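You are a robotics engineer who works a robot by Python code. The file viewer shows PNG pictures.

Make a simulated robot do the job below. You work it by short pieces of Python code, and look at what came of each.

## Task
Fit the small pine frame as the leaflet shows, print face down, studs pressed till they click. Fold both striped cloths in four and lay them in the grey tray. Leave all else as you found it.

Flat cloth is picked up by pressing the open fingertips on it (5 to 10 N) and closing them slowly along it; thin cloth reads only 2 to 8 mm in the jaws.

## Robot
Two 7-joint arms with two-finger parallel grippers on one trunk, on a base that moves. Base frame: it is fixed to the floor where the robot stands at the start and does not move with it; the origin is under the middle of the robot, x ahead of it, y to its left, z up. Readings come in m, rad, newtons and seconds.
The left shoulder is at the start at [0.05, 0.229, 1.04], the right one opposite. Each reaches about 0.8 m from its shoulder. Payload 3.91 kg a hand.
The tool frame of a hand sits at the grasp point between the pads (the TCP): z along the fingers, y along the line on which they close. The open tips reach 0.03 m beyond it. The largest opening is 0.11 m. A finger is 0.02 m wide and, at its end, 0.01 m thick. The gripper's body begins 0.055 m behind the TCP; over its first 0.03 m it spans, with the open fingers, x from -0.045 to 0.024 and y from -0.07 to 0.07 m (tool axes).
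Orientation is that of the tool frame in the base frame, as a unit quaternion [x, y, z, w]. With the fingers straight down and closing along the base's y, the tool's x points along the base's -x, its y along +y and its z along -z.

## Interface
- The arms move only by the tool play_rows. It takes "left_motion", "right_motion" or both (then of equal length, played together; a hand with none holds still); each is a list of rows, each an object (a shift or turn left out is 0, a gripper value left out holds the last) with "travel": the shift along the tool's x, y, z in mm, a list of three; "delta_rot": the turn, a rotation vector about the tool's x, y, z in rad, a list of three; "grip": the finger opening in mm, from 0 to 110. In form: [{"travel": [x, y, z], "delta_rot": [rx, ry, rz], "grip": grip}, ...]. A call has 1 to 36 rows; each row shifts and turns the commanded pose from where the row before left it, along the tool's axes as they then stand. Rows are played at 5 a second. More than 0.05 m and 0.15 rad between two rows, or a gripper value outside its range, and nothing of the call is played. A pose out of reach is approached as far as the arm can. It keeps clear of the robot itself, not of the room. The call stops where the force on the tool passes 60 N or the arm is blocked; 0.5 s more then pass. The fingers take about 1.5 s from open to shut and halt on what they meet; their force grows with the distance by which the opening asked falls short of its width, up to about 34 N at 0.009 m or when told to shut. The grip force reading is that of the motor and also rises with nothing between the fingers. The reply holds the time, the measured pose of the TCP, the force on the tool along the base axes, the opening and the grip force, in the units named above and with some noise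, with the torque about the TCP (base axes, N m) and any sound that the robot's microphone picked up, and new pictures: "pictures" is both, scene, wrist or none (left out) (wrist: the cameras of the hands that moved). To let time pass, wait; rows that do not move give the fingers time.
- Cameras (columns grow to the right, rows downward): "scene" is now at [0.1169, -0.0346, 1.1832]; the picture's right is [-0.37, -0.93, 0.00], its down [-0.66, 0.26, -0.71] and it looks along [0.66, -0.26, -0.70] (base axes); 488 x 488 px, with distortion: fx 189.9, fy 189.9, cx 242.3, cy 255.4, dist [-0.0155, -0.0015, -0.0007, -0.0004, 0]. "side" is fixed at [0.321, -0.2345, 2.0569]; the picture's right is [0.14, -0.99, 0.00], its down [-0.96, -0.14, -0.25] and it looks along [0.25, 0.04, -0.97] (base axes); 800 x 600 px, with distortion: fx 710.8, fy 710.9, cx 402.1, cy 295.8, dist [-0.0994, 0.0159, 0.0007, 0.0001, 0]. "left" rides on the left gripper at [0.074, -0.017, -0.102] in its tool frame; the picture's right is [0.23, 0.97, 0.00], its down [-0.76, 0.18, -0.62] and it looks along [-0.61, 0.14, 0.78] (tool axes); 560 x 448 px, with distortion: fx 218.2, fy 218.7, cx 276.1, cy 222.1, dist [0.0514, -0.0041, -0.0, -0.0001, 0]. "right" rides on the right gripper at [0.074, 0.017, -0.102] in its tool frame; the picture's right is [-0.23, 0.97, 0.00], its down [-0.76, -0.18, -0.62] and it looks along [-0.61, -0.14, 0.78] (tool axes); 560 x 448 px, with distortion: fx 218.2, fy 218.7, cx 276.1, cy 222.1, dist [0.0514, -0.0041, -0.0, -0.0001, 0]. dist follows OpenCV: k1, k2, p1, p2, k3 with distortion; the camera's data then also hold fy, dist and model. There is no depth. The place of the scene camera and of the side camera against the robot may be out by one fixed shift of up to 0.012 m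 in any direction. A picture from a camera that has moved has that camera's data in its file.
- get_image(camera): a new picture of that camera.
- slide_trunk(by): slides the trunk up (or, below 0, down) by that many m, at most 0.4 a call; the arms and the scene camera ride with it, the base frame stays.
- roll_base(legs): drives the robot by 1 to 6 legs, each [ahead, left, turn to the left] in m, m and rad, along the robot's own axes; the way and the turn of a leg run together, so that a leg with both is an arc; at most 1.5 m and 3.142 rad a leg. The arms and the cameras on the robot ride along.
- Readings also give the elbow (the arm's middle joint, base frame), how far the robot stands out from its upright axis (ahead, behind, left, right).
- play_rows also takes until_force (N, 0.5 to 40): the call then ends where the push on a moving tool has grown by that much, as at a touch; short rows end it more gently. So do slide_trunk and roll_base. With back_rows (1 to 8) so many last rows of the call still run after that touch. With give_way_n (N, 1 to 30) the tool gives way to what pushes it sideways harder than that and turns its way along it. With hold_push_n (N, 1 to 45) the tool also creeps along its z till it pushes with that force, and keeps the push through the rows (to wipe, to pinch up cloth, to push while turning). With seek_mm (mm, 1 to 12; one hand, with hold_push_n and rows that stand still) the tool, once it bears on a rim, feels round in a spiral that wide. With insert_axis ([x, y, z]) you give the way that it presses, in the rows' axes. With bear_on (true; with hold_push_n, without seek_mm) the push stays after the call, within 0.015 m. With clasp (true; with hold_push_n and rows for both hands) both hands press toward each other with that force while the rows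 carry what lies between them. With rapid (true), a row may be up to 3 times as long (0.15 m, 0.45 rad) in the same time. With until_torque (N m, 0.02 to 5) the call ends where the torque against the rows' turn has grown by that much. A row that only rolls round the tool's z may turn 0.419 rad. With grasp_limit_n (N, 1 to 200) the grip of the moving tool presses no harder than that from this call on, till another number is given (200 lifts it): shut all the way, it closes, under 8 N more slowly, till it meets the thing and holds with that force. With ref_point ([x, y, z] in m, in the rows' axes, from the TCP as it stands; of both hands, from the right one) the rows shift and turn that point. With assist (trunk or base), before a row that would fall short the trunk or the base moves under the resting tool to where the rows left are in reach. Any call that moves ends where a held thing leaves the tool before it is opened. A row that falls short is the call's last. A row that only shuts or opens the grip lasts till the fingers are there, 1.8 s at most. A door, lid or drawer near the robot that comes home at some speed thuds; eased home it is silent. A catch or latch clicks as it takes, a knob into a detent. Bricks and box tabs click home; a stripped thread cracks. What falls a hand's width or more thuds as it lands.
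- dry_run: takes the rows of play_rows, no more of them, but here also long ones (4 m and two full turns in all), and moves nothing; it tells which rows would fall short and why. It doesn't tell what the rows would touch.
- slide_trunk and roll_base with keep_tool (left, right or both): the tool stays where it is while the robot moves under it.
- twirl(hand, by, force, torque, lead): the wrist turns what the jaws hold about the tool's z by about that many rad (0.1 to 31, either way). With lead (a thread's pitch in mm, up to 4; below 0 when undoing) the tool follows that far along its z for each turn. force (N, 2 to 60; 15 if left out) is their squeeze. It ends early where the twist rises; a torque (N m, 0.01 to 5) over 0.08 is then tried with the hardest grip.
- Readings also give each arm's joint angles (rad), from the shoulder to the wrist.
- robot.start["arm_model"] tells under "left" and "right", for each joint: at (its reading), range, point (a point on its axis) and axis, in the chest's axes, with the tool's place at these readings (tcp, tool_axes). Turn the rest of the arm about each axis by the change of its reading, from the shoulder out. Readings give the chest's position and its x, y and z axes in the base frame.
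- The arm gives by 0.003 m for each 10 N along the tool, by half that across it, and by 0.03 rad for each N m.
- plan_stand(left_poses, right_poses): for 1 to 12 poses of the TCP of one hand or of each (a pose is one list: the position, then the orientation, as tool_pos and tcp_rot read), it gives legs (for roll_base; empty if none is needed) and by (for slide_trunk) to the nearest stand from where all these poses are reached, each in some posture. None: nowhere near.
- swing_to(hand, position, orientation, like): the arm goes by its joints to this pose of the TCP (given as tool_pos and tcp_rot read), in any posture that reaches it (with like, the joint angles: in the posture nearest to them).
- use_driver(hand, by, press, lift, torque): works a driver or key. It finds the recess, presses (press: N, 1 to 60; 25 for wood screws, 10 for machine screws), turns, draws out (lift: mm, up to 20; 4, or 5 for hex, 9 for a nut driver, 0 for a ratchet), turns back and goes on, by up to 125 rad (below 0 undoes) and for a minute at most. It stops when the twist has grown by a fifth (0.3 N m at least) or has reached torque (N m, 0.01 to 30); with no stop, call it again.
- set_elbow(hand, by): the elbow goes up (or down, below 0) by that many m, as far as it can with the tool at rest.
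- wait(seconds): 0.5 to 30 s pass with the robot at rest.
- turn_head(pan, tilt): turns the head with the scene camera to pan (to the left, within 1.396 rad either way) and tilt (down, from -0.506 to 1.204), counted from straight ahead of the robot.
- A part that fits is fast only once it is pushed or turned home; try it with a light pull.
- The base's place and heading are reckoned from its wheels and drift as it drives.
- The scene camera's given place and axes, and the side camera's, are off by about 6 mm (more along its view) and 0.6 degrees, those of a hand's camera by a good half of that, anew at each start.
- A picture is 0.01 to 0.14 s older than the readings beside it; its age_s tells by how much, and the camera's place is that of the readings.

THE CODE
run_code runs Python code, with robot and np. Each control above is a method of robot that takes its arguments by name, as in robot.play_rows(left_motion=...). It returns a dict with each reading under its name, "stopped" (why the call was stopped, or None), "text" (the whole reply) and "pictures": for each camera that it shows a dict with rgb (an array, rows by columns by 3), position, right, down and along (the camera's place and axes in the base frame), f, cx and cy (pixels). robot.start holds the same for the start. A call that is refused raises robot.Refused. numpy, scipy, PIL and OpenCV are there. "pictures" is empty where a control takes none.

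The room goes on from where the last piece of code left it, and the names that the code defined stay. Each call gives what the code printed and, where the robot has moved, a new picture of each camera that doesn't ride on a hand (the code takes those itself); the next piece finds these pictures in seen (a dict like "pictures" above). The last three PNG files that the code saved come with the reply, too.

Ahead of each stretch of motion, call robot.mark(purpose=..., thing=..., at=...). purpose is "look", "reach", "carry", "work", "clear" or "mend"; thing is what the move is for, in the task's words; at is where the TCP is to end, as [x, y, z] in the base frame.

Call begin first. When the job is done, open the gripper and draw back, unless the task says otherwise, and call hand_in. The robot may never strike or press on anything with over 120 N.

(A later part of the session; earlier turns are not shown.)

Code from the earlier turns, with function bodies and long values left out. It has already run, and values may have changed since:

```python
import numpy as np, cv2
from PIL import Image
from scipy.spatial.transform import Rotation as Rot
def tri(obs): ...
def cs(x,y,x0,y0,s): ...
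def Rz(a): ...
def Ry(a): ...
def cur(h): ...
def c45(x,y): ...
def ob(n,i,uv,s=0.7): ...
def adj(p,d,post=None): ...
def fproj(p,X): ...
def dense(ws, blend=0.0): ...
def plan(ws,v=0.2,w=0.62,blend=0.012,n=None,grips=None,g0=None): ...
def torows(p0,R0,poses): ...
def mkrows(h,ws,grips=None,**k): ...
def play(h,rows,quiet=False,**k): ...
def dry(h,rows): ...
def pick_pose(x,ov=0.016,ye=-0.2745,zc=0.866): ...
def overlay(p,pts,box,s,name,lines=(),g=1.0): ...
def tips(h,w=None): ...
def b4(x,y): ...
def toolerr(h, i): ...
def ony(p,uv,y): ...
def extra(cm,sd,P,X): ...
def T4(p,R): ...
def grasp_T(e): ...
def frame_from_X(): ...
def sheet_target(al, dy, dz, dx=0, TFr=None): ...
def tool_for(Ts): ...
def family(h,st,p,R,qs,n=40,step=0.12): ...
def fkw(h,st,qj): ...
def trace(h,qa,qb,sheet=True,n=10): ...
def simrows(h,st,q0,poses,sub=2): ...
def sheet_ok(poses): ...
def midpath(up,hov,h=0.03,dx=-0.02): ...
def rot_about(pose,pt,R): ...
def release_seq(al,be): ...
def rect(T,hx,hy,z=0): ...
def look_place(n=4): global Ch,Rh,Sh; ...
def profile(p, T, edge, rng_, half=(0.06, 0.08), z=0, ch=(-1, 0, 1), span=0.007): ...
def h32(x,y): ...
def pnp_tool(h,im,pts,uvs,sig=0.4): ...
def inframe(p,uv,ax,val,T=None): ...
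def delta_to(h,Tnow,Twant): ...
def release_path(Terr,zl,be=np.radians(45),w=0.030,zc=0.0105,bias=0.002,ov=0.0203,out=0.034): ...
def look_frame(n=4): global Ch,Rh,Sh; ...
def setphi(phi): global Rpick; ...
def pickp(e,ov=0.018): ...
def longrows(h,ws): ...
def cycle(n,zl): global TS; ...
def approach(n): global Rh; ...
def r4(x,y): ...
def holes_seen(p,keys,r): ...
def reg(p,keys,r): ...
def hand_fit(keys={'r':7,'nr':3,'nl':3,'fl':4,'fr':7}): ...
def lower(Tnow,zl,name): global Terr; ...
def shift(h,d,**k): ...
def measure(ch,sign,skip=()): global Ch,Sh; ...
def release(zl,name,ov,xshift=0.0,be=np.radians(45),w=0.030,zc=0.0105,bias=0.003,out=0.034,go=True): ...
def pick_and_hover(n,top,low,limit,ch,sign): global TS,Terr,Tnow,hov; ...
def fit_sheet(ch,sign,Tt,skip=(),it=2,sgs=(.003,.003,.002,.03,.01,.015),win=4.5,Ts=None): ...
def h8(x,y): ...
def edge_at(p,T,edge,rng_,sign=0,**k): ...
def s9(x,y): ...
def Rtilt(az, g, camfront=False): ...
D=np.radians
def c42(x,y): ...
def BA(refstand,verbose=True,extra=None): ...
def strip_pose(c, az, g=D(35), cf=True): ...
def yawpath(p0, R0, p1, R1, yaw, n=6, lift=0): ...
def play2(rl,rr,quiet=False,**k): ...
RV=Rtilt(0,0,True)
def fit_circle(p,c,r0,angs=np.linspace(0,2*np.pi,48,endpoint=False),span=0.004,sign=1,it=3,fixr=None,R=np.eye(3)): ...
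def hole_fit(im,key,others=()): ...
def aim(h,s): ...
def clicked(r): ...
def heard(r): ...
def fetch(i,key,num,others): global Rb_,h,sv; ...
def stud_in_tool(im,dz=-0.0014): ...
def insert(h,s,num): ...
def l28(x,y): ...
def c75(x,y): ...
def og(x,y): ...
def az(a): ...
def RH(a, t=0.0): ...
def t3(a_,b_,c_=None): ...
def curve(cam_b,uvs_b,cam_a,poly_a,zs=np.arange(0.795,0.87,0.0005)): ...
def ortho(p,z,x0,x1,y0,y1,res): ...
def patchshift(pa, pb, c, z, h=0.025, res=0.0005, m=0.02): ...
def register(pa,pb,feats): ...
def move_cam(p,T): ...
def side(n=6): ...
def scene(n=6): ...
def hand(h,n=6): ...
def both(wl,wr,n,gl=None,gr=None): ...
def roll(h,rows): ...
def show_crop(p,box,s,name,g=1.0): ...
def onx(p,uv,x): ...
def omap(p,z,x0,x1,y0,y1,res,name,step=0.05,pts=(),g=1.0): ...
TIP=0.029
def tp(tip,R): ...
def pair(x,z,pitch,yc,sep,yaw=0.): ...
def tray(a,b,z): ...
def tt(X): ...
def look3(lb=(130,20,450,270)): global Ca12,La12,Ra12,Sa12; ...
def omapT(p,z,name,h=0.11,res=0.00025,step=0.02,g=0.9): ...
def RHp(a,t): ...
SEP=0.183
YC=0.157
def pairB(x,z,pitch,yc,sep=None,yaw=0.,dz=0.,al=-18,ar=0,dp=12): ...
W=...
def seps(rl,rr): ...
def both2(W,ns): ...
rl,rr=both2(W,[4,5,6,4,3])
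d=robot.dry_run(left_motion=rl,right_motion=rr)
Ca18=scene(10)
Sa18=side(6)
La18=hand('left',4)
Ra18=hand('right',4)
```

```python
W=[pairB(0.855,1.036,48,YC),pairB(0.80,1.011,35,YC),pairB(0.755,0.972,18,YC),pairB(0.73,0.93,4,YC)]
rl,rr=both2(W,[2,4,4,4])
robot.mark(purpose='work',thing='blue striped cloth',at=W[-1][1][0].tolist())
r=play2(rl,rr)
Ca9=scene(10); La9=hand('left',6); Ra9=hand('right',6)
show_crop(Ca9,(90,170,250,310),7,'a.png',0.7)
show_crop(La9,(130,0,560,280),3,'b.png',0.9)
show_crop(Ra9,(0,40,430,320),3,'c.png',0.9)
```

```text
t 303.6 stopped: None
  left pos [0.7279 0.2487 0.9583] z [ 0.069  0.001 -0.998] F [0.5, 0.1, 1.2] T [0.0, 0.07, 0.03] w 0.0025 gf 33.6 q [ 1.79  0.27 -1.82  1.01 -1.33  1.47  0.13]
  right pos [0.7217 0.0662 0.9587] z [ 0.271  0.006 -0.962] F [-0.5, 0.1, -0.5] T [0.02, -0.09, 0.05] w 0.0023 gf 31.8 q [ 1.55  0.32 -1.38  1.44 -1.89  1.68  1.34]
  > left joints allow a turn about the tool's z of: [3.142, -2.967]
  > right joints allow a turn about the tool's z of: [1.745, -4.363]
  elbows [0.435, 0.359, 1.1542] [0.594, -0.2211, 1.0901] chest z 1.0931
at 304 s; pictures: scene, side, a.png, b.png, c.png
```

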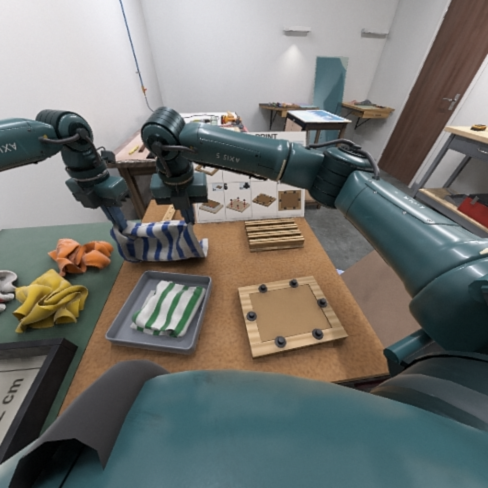

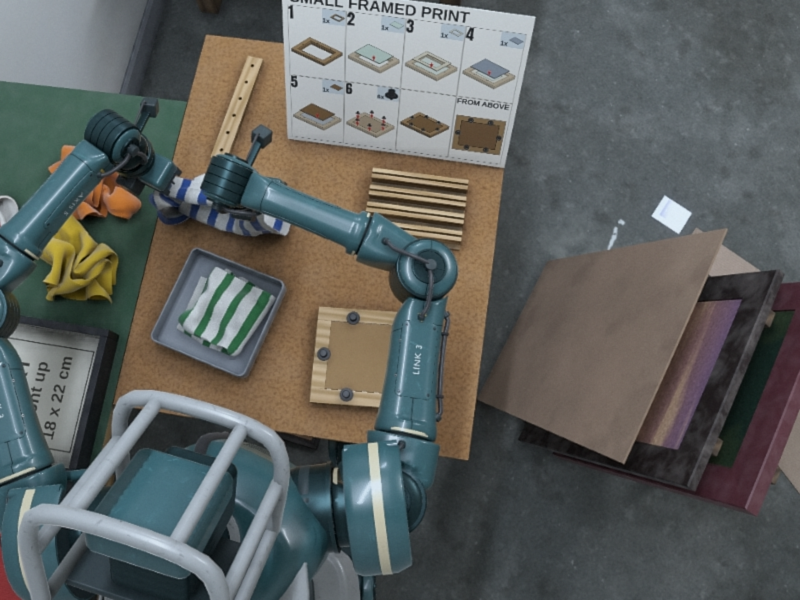

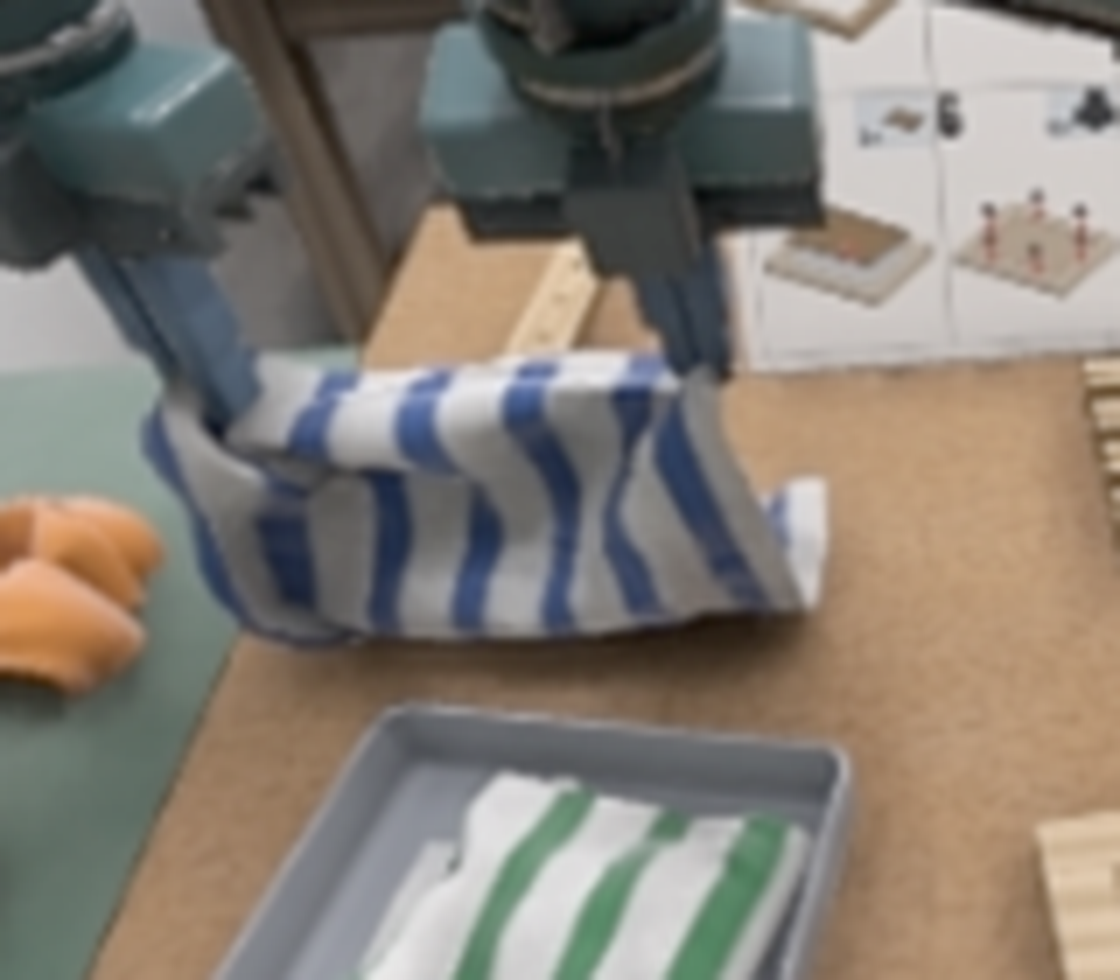

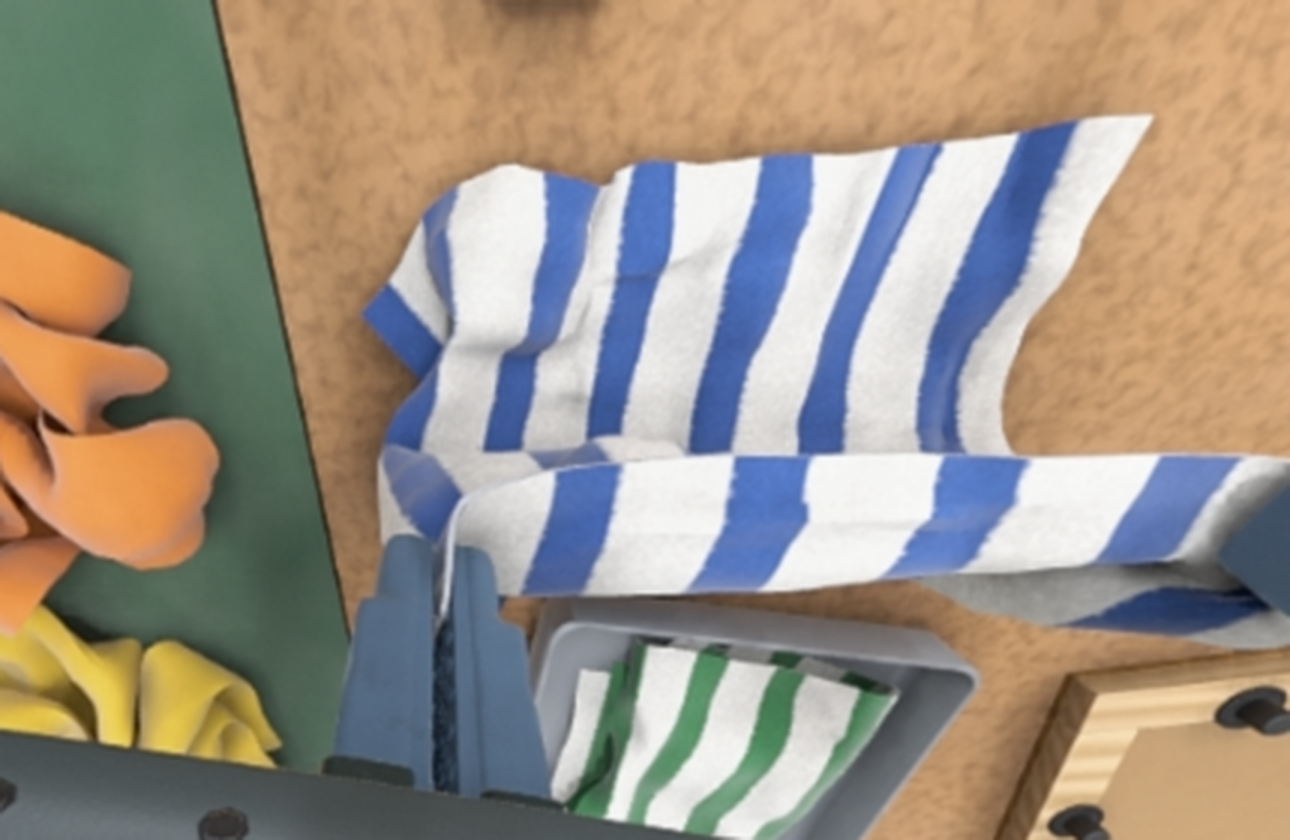

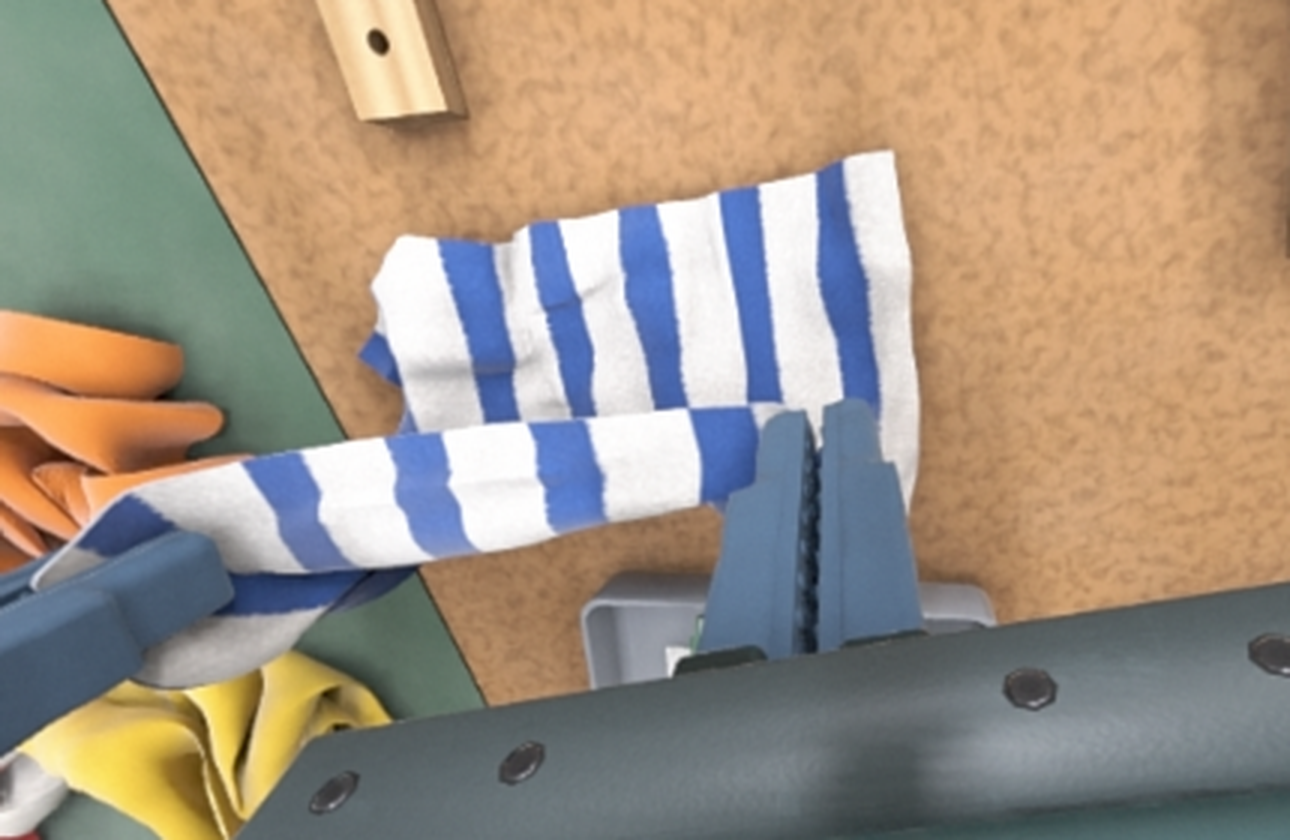

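```python
G={}
for n,l_,r_ in [('D',(362,315),(358,357)),('7',(388,283),(376,330)),('5a',(545,172),(438,238)),('5b',(600,186),(492,244)),('4a',(636,162),(528,223)),('4b',(675,162),(557,220)),('3a',(763,155),(620,208)),('3b',(812,153),(657,204)),('2a',(897,146),(720,191)),('2b',(943,141),(758,185)),('1a',(1018,132),(817,171)),('1b',(1078,120),(845,158)),('E',(1153,114),(892,150)),('hump',(510,165),(402,236))]:
    p,e=tri([(La9,cs(*l_,130,0,3)),(Ra9,cs(*r_,0,40,3))]); G[n]=p; print(n,np.round(p,4),np.round(e,1))
print('top edge')
for n,l_,r_ in [('5a',(555,470),(242,461)),('5b',(622,463),(300,450)),('4a',(735,455),(385,436)),('4b',(810,455),(442,432)),('3a',(943,452),(527,422)),('3b',(1028,456),(585,417)),('2a',(1162,453),(688,408)),('2b',(1243,457),(750,405))]:
    p,e=tri([(La9,cs(*l_,130,0,3)),(Ra9,cs(*r_,0,40,3))]); print(n,np.round(p,4),np.round(e,1))
omap(La9,0.802,0.66,0.88,0.0,0.34,0.0003,'a.png',step=0.02)
omap(Ra9,0.802,0.66,0.88,0.0,0.34,0.0003,'b.png',step=0.02)
show_crop(La9,(230,40,370,200),7,'c.png',1.0)
```

```text
D [0.7725 0.2715 0.7976] [1.4 1.4]
7 [0.7812 0.261  0.7941] [1.5 1.5]
5a [0.8056 0.2076 0.8123] [1.2 1.2]
5b [0.8004 0.1901 0.8089] [1.1 1.1]
4a [0.8053 0.1774 0.8004] [1.3 1.3]
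4b [0.8038 0.1655 0.8014] [1.2 1.2]
3a [0.8024 0.1393 0.8034] [1.2 1.2]
3b [0.8008 0.1248 0.804 ] [1. 1.]
2a [0.7995 0.1001 0.8046] [1.3 1.3]
2b [0.7988 0.0859 0.8028] [1.1 1.1]
1a [0.7982 0.0636 0.801 ] [1.3 1.3]
1b [0.7989 0.0526 0.8082] [1.4 1.4]
E [0.7972 0.0361 0.8126] [1.2 1.2]
hump [0.8083 0.2185 0.8157] [1.2 1.2]
top edge
5a [0.7505 0.2187 0.9195] [1.2 1.2]
5b [0.7501 0.2035 0.9182] [1.3 1.3]
4a [0.7495 0.1791 0.919 ] [1.2 1.2]
4b [0.7478 0.1634 0.9199] [1.1 1.1]
3a [0.7466 0.1385 0.924 ] [0.9 0.9]
3b [0.745  0.123  0.9262] [1.2 1.2]
2a [0.7423 0.0977 0.9263] [1. 1.]
2b [0.74   0.0828 0.9269] [1.2 1.2]
at 304 s; pictures: a.png, b.png, c.png
```

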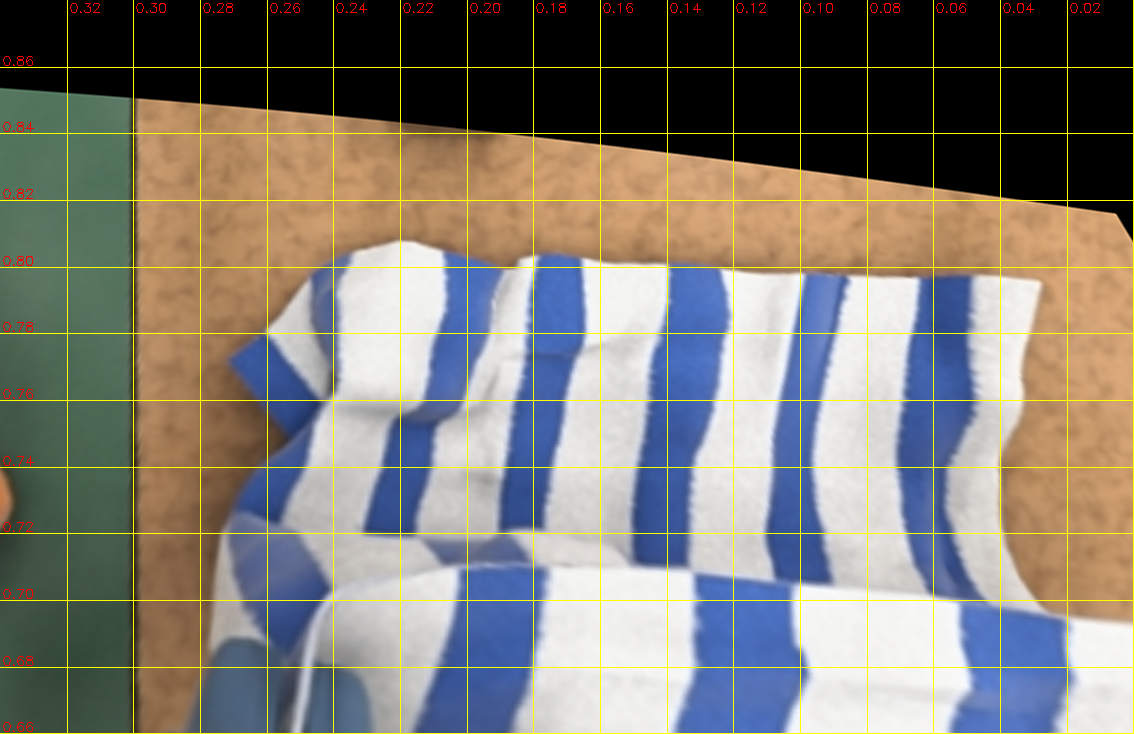

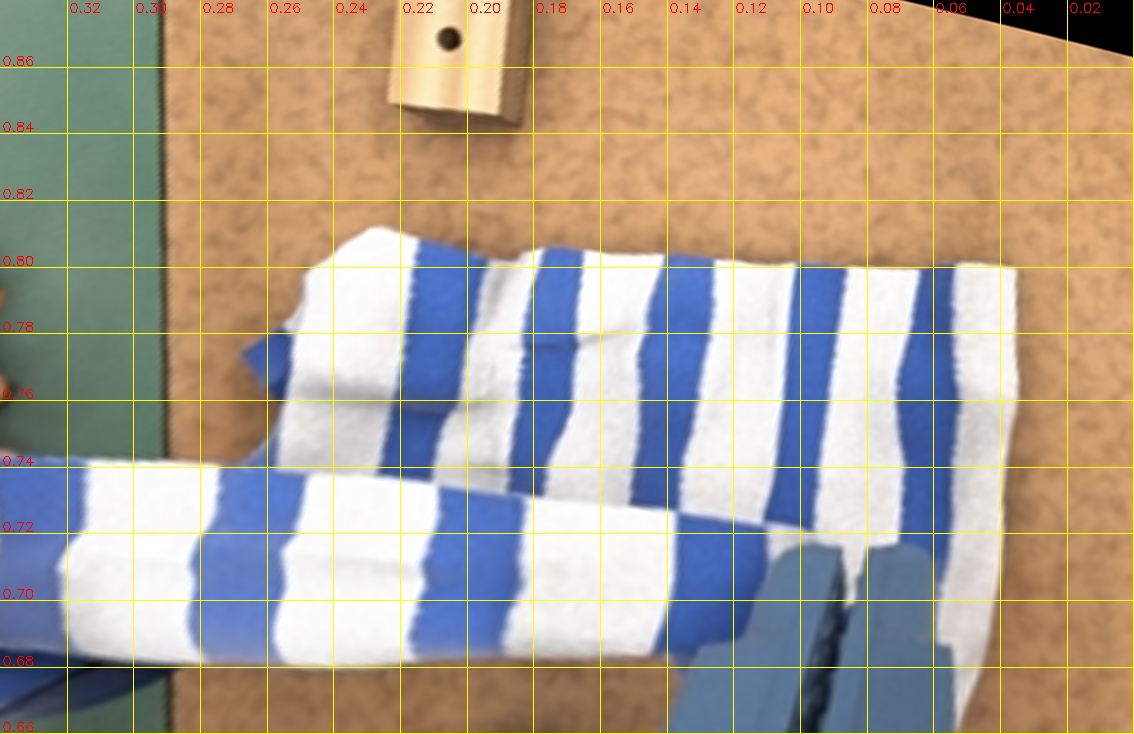

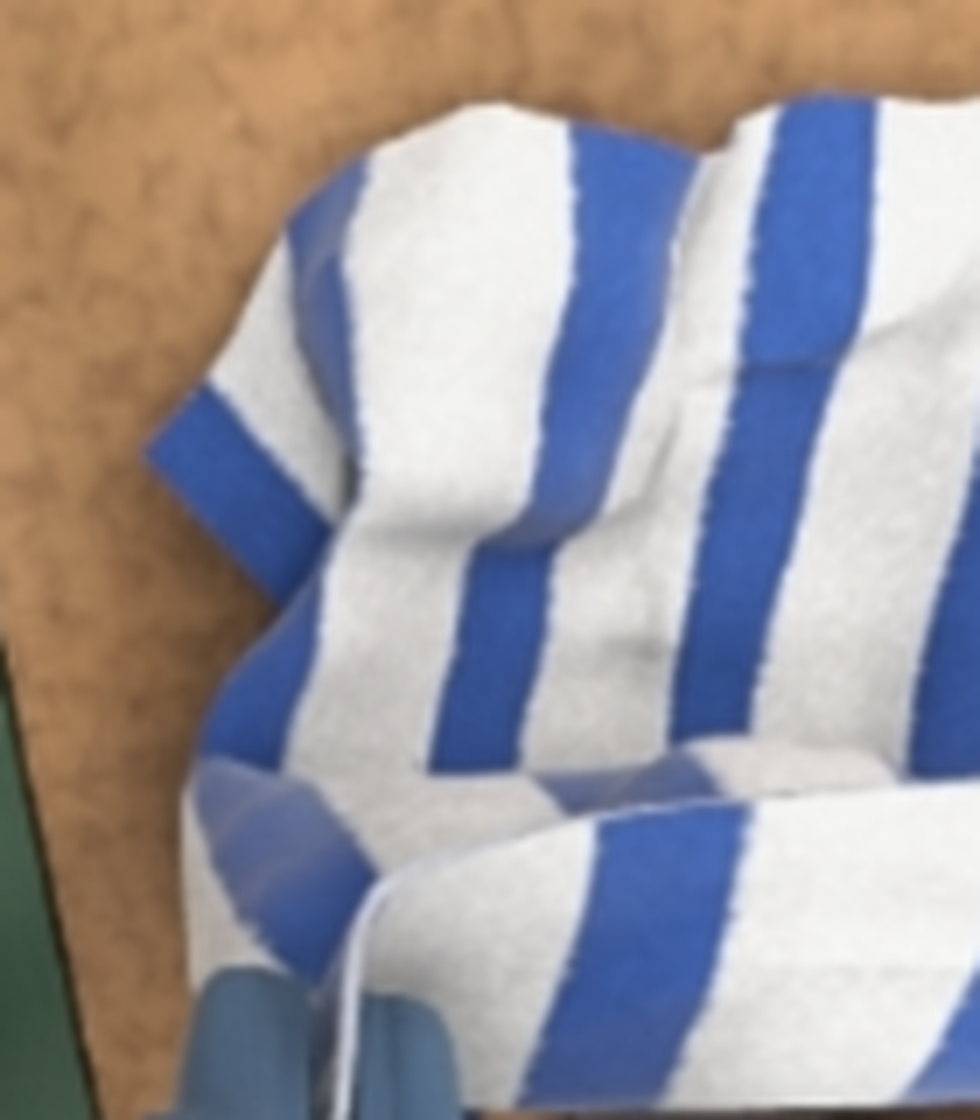

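```python
W=[pairB(0.742,0.948,12,0.138,dz=0.008),pairB(0.75,0.958,16,0.112,dz=0.012)]
rl,rr=both2(W,[3,3])
robot.mark(purpose='mend',thing='blue striped cloth',at=W[-1][1][0].tolist())
r=play2(rl,rr)
Ca9=scene(10); La9=hand('left',6); Ra9=hand('right',6)
show_crop(Ca9,(90,170,250,310),7,'a.png',0.7)
show_crop(La9,(130,20,560,300),3,'b.png',0.9)
show_crop(Ra9,(0,40,430,320),3,'c.png',0.9)
```

```text
t 305.3 stopped: None
  left pos [0.7418 0.2037 0.9927] z [ 0.276 -0.002 -0.961] F [0.1, 0.1, 1.0] T [-0.03, 0.05, 0.04] w 0.0025 gf 33.8 q [ 1.86  0.27 -1.79  1.17 -1.42  1.32  0.3 ]
  right pos [0.7362 0.0208 0.9774] z [ 0.47  -0.007 -0.883] F [-0.2, 0.5, -1.0] T [-0.02, -0.09, 0.02] w 0.0023 gf 32.3 q [ 1.58  0.47 -1.42  1.66 -2.04  1.66  1.4 ]
  > left joints allow a turn about the tool's z of: [3.316, -2.793]
  > right joints allow a turn about the tool's z of: [1.92, -4.363]
  elbows [0.4299, 0.3571, 1.175] [0.591, -0.2699, 1.0981] chest z 1.0932
at 305 s; pictures: scene, side, a.png, b.png, c.png
```

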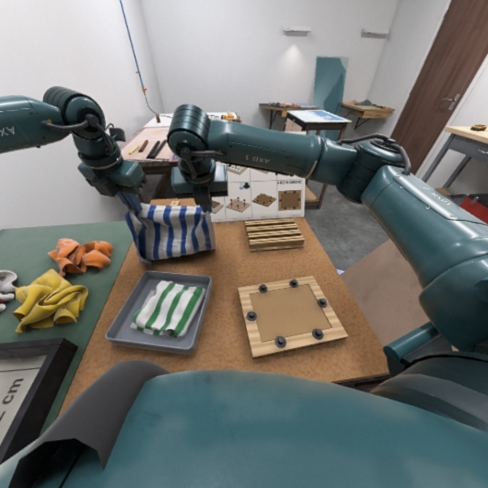

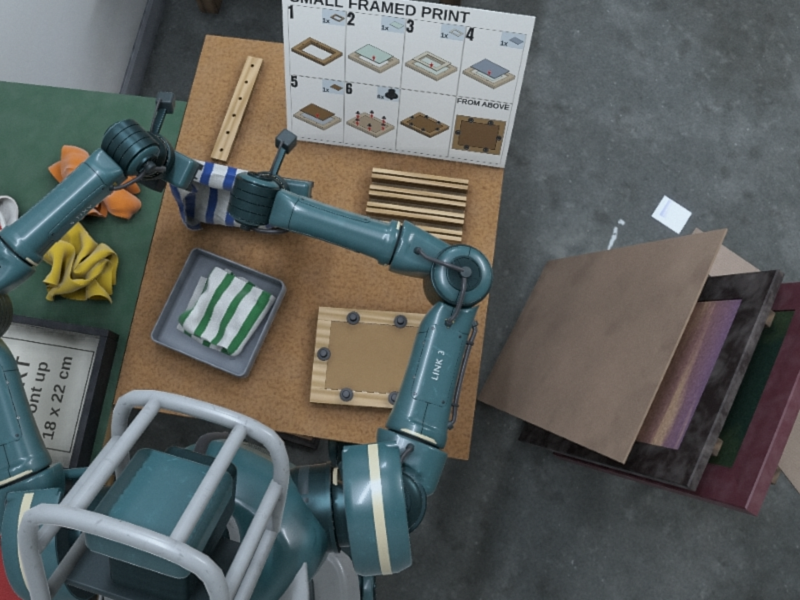

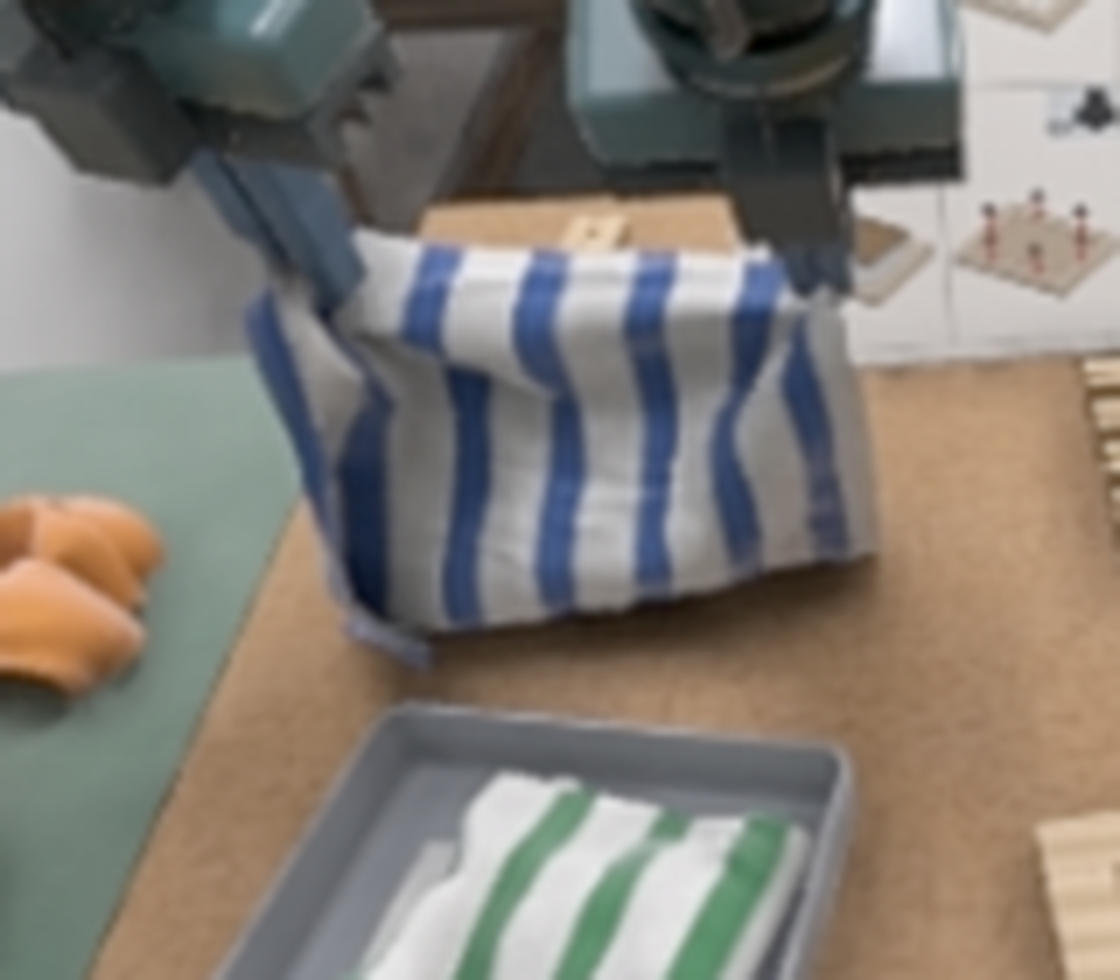

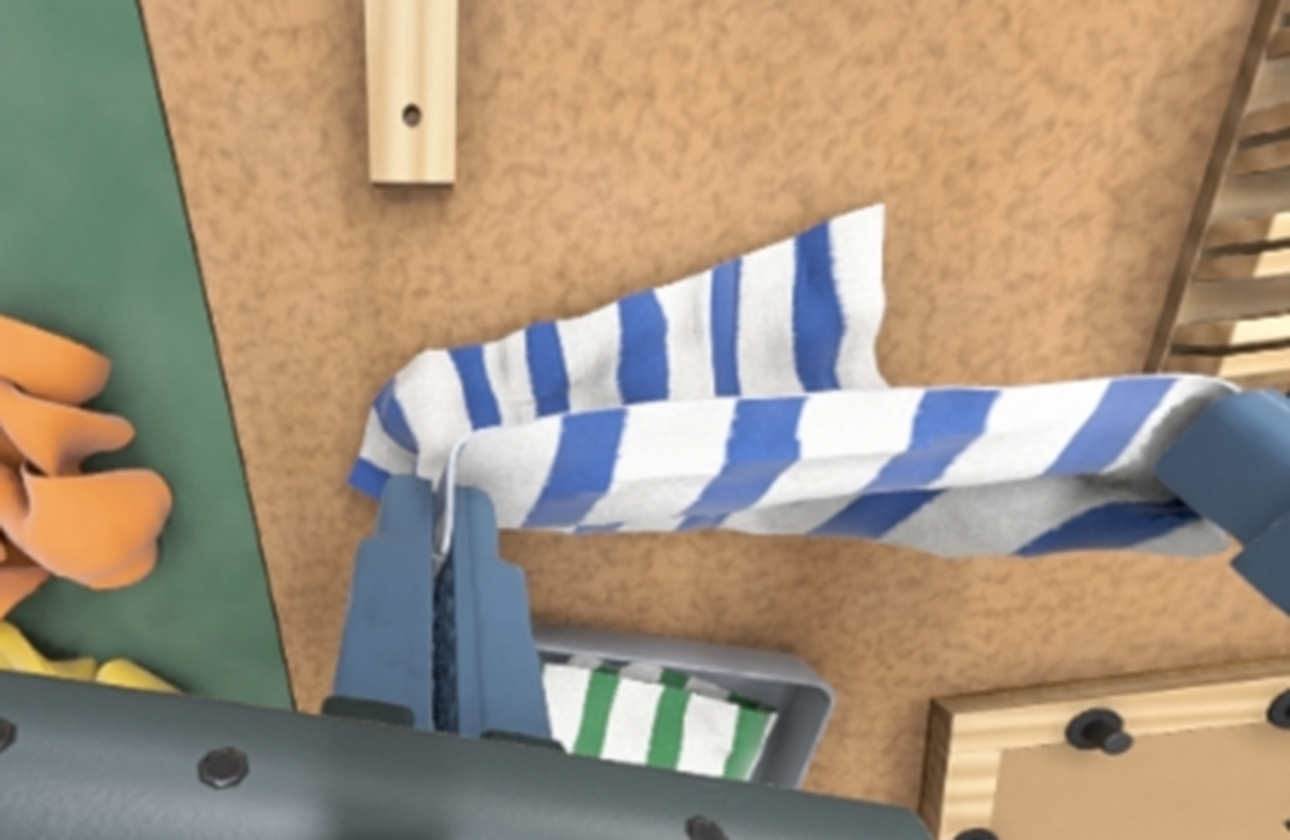

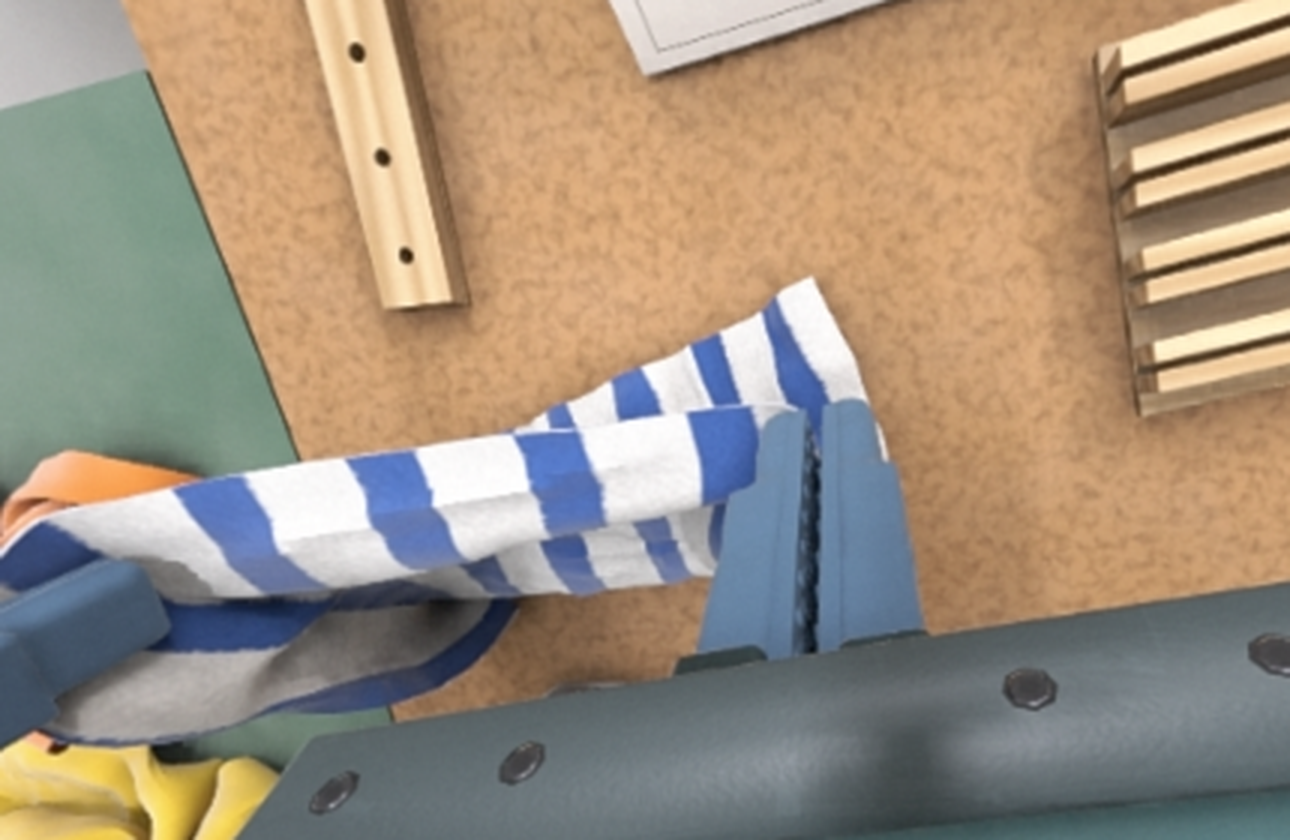

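```python
def pairC(x,z,pitch,yc,yawL=0.,al=-10,**k):
    l,r_=pairB(x,z,pitch,yc,al=al,**k)
    tip=l[0]+TIP*l[1][:,2]
    return tp(tip,Rz(D(yawL))@l[1]),r_
W=[pairC(0.785,1.01,32,0.135,yawL=-5,al=-14),pairC(0.85,1.064,48,0.17,yawL=-14,al=-8),pairC(0.888,1.06,56,0.185,yawL=-18,al=-5)]
rl,rr=both2(W,[4,5,3])
d=robot.dry_run(left_motion=rl,right_motion=rr); print(d['text'][:500])
if 'every row is in reach' in d['text']:
    robot.mark(purpose='mend',thing='blue striped cloth',at=W[-1][1][0].tolist())
    r=play2(rl,rr)
    Ca18=scene(10); Sa18=side(6); La18=hand('left',4); Ra18=hand('right',4)
    show_crop(Ca18,(80,125,240,275),7,'a.png',0.7)
    show_crop(Sa18,(120,50,310,190),7,'b.png',0.7)
    Image.fromarray(np.hstack([La18['rgb'],Ra18['rgb']]).astype(np.uint8)).save('c.png')
```

```text
every row is in reach
t 308.2 stopped: None
  left pos [0.8655 0.2841 1.0749] z [ 0.788 -0.259 -0.559] F [0.5, -0.2, 2.9] T [0.13, 0.36, 0.05] w 0.0025 gf 33.8 q [ 1.72  0.37 -1.56  0.87 -1.41  0.74 -0.19]
  right pos [0.8611 0.0931 1.0712] z [ 0.926  0.003 -0.377] F [0.0, 0.0, -0.8] T [0.02, -0.1, 0.06] w 0.0023 gf 31.7 q [ 1.68  0.22 -1.58  1.27 -2.64  1.35  1.43]
  > left joints allow a turn about the tool's z of: [2.793, -3.316]
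  > right joints allow a turn about the tool's z of: [1.745, -4.887]
  elbows [0.4229, 0.3849, 1.138] [0.591, -0.1919, 1.127] chest z 1.0929
at 311 s; pictures: scene, side, a.png, b.png, c.png
```

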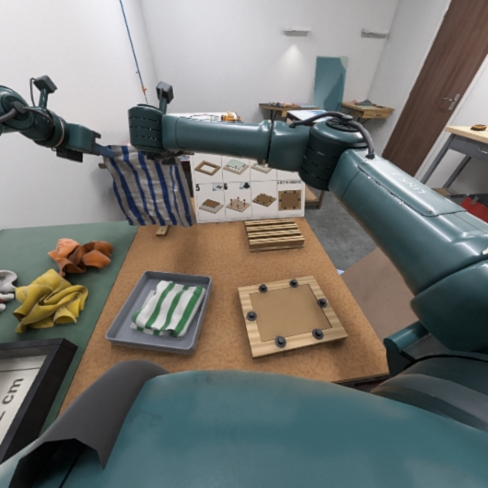

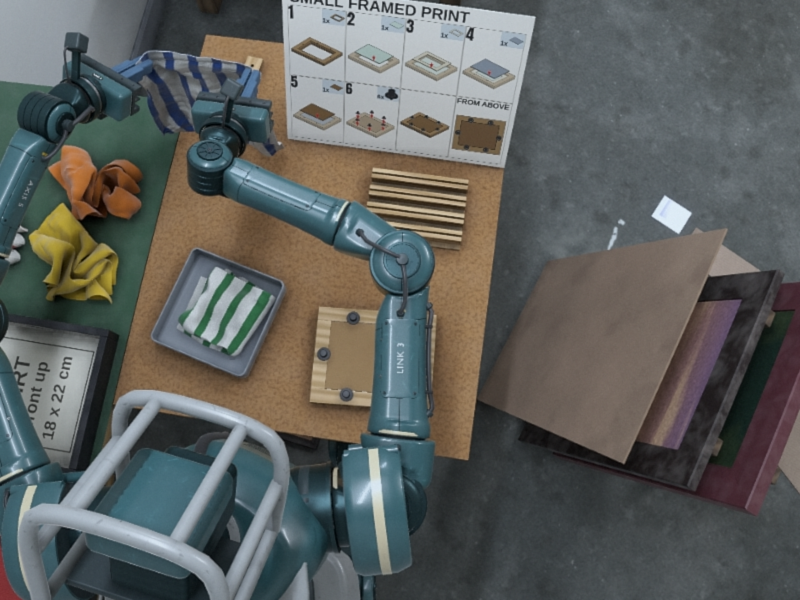

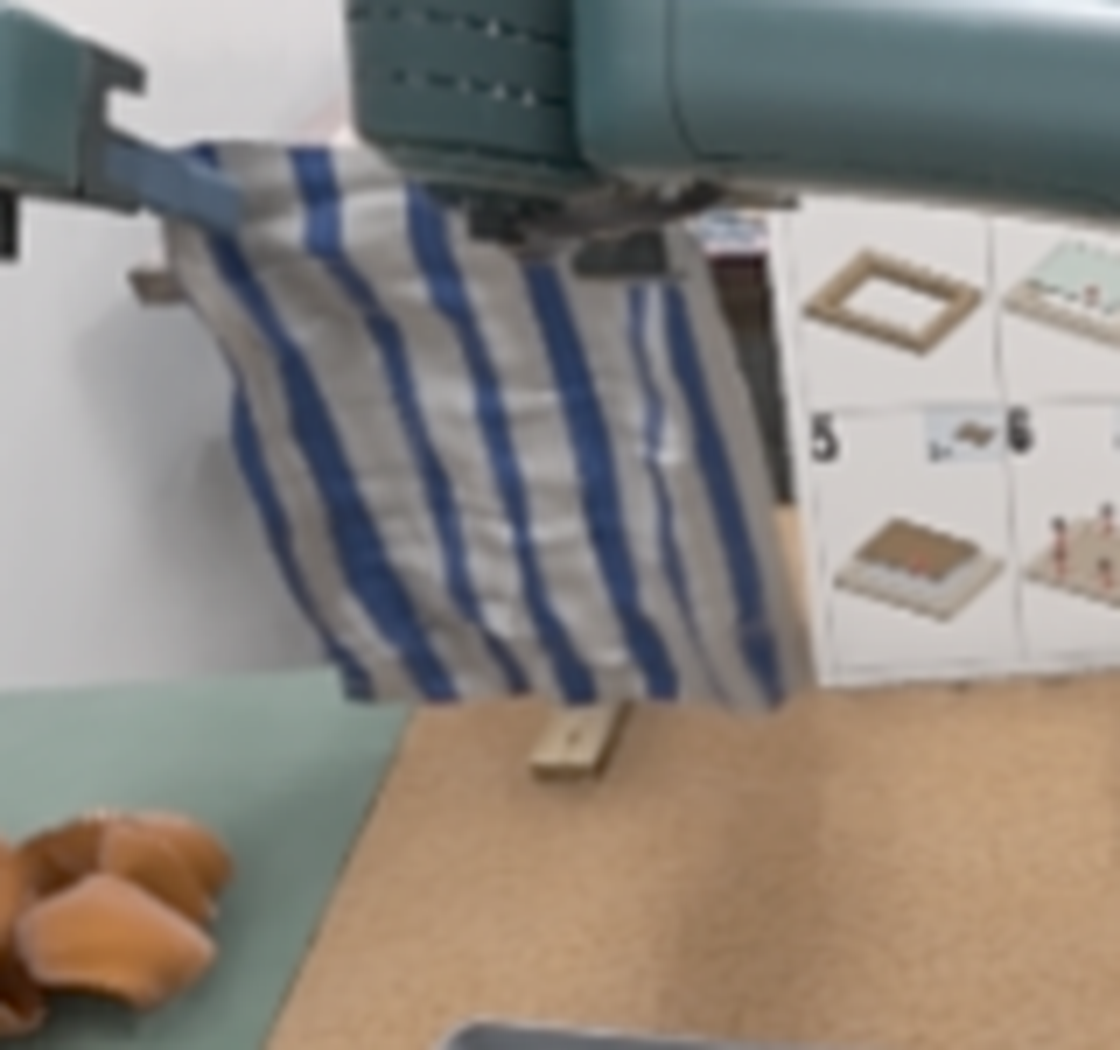

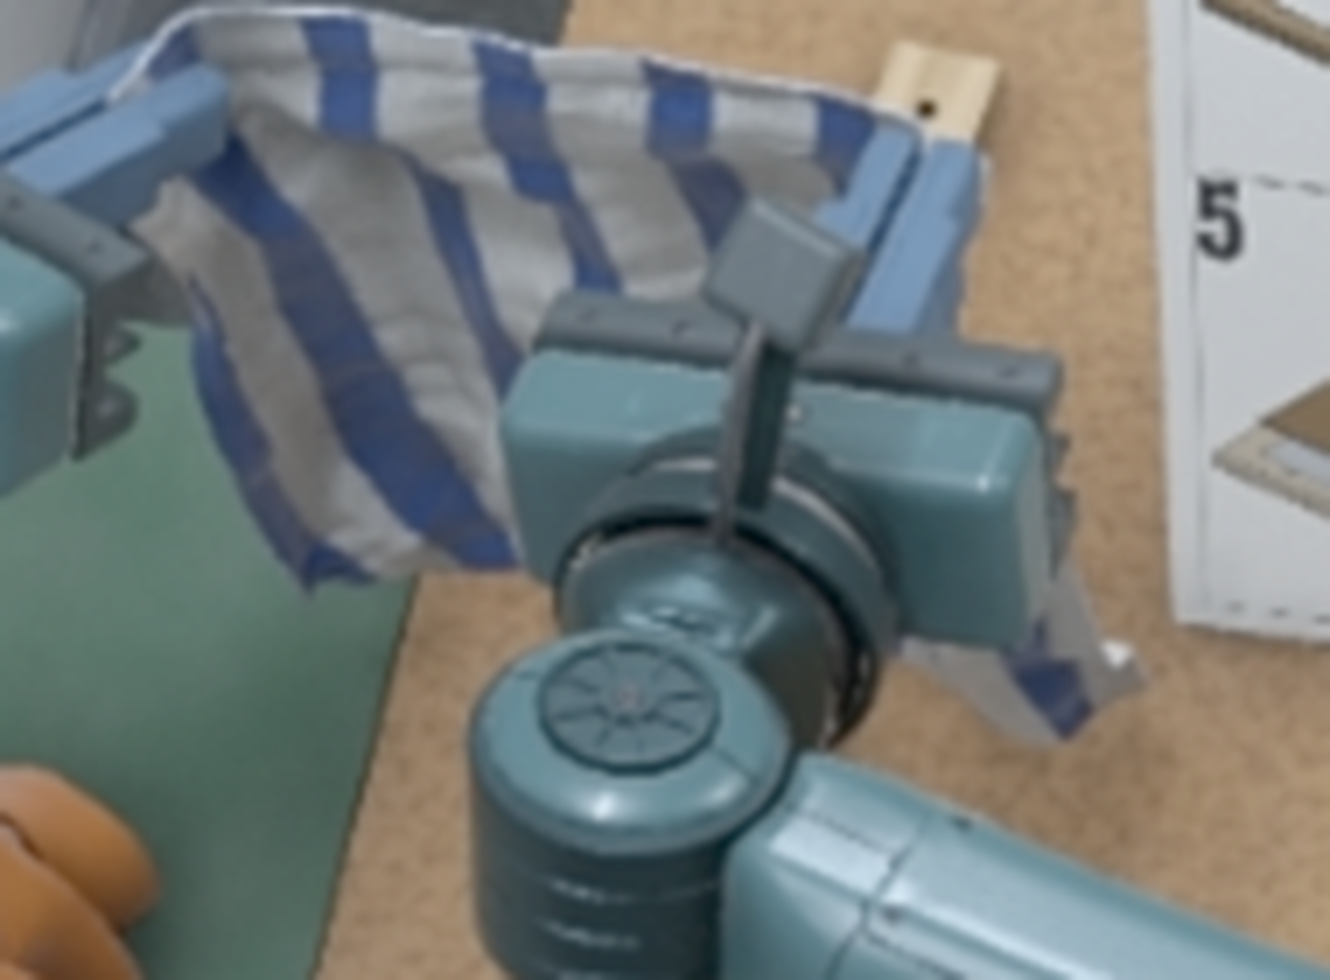

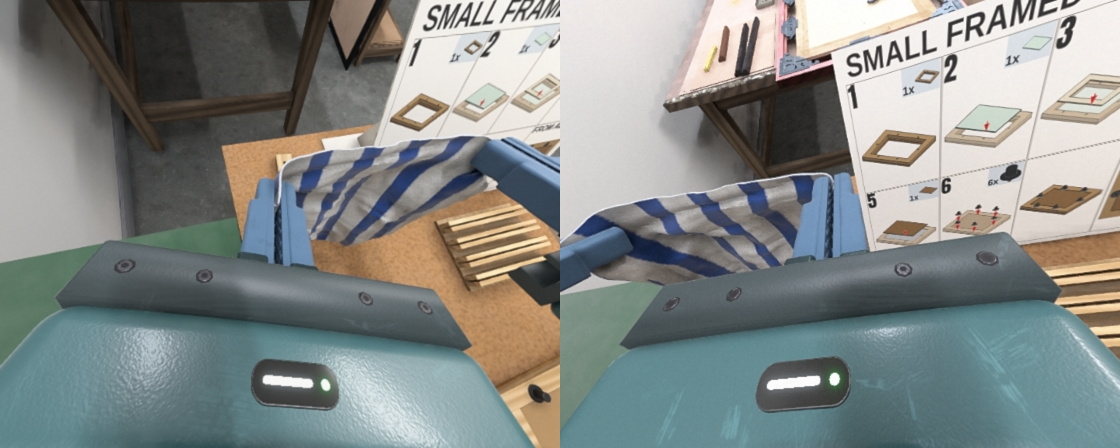

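```python
for n,c_,s_ in [('D',(345,700),(305,597)),('7 in',(375,700),(378,580)),('7 kink',(350,655),(315,545)),('s6a',(420,700),(455,570)),('s6b',(458,698),(515,568)),('s1',(775,708),(1068,738)),('E',(808,690),(1145,680)),('7 top',(235,380),(192,280))]:
    p,e=tri([(Ca18,cs(*c_,80,125,7)),(Sa18,cs(*s_,120,50,7))]); print(n,np.round(p,4),np.round(e,1))
```

```text
D [0.8655 0.3014 0.8431] [3.9 3.9]
7 in [0.8763 0.2897 0.8347] [0.5 0.5]
7 kink [0.871  0.2925 0.8646] [4.3 4.3]
s6a [0.8858 0.2731 0.8265] [0.1 0.1]
s6b [0.8903 0.2573 0.8232] [0.7 0.7]
s1 [0.8601 0.095  0.8254] [0.2 0.2]
E [0.8831 0.0802 0.8188] [0.6 0.6]
7 top [0.8749 0.2848 0.9951] [1.5 1.5]
at 311 s; pictures: none, as the robot has not moved
```

```python
W=[pairC(0.864,1.040,52,0.18,yawL=-14,al=-5,yaw=-8),pairC(0.812,1.012,40,0.171,yawL=-14,al=-5,yaw=-10),pairC(0.770,0.973,25,0.164,yawL=-12,al=-5,yaw=-8),pairC(0.746,0.93,12,0.16,yawL=-8,al=-5,yaw=-6)]
rl,rr=both2(W,[3,4,4,4])
d=robot.dry_run(left_motion=rl,right_motion=rr); print(d['text'][:500])
if 'every row is in reach' in d['text']:
    robot.mark(purpose='work',thing='blue striped cloth',at=W[-1][1][0].tolist())
    r=play2(rl,rr)
    Ca9=scene(10); La9=hand('left',6); Ra9=hand('right',6)
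    show_crop(Ca9,(90,170,250,310),7,'a.png',0.7)
    show_crop(La9,(130,0,560,280),3,'b.png',0.9)
    show_crop(Ra9,(0,40,430,320),3,'c.png',0.9)
```

```text
every row is in reach
t 314.4 stopped: None
  left pos [0.7492 0.253  0.9594] z [ 0.202 -0.046 -0.978] F [0.5, -0.4, 1.4] T [0.02, 0.1, 0.02] w 0.0025 gf 33.9 q [ 1.78  0.31 -1.8   1.03 -1.36  1.33  0.1 ]
  right pos [0.7244 0.07   0.9561] z [ 0.405 -0.041 -0.913] F [-0.7, 0.8, -0.3] T [-0.02, -0.1, 0.03] w 0.0023 gf 32.9 q [ 1.5   0.29 -1.36  1.5  -2.08  1.74  1.48]
  > left joints allow a turn about the tool's z of: [2.967, -2.967]
  > right joints allow a turn about the tool's z of: [1.745, -4.538]
  elbows [0.4299, 0.369, 1.1519] [0.5939, -0.213, 1.075] chest z 1.093
at 315 s; pictures: scene, side, a.png, b.png, c.png
```

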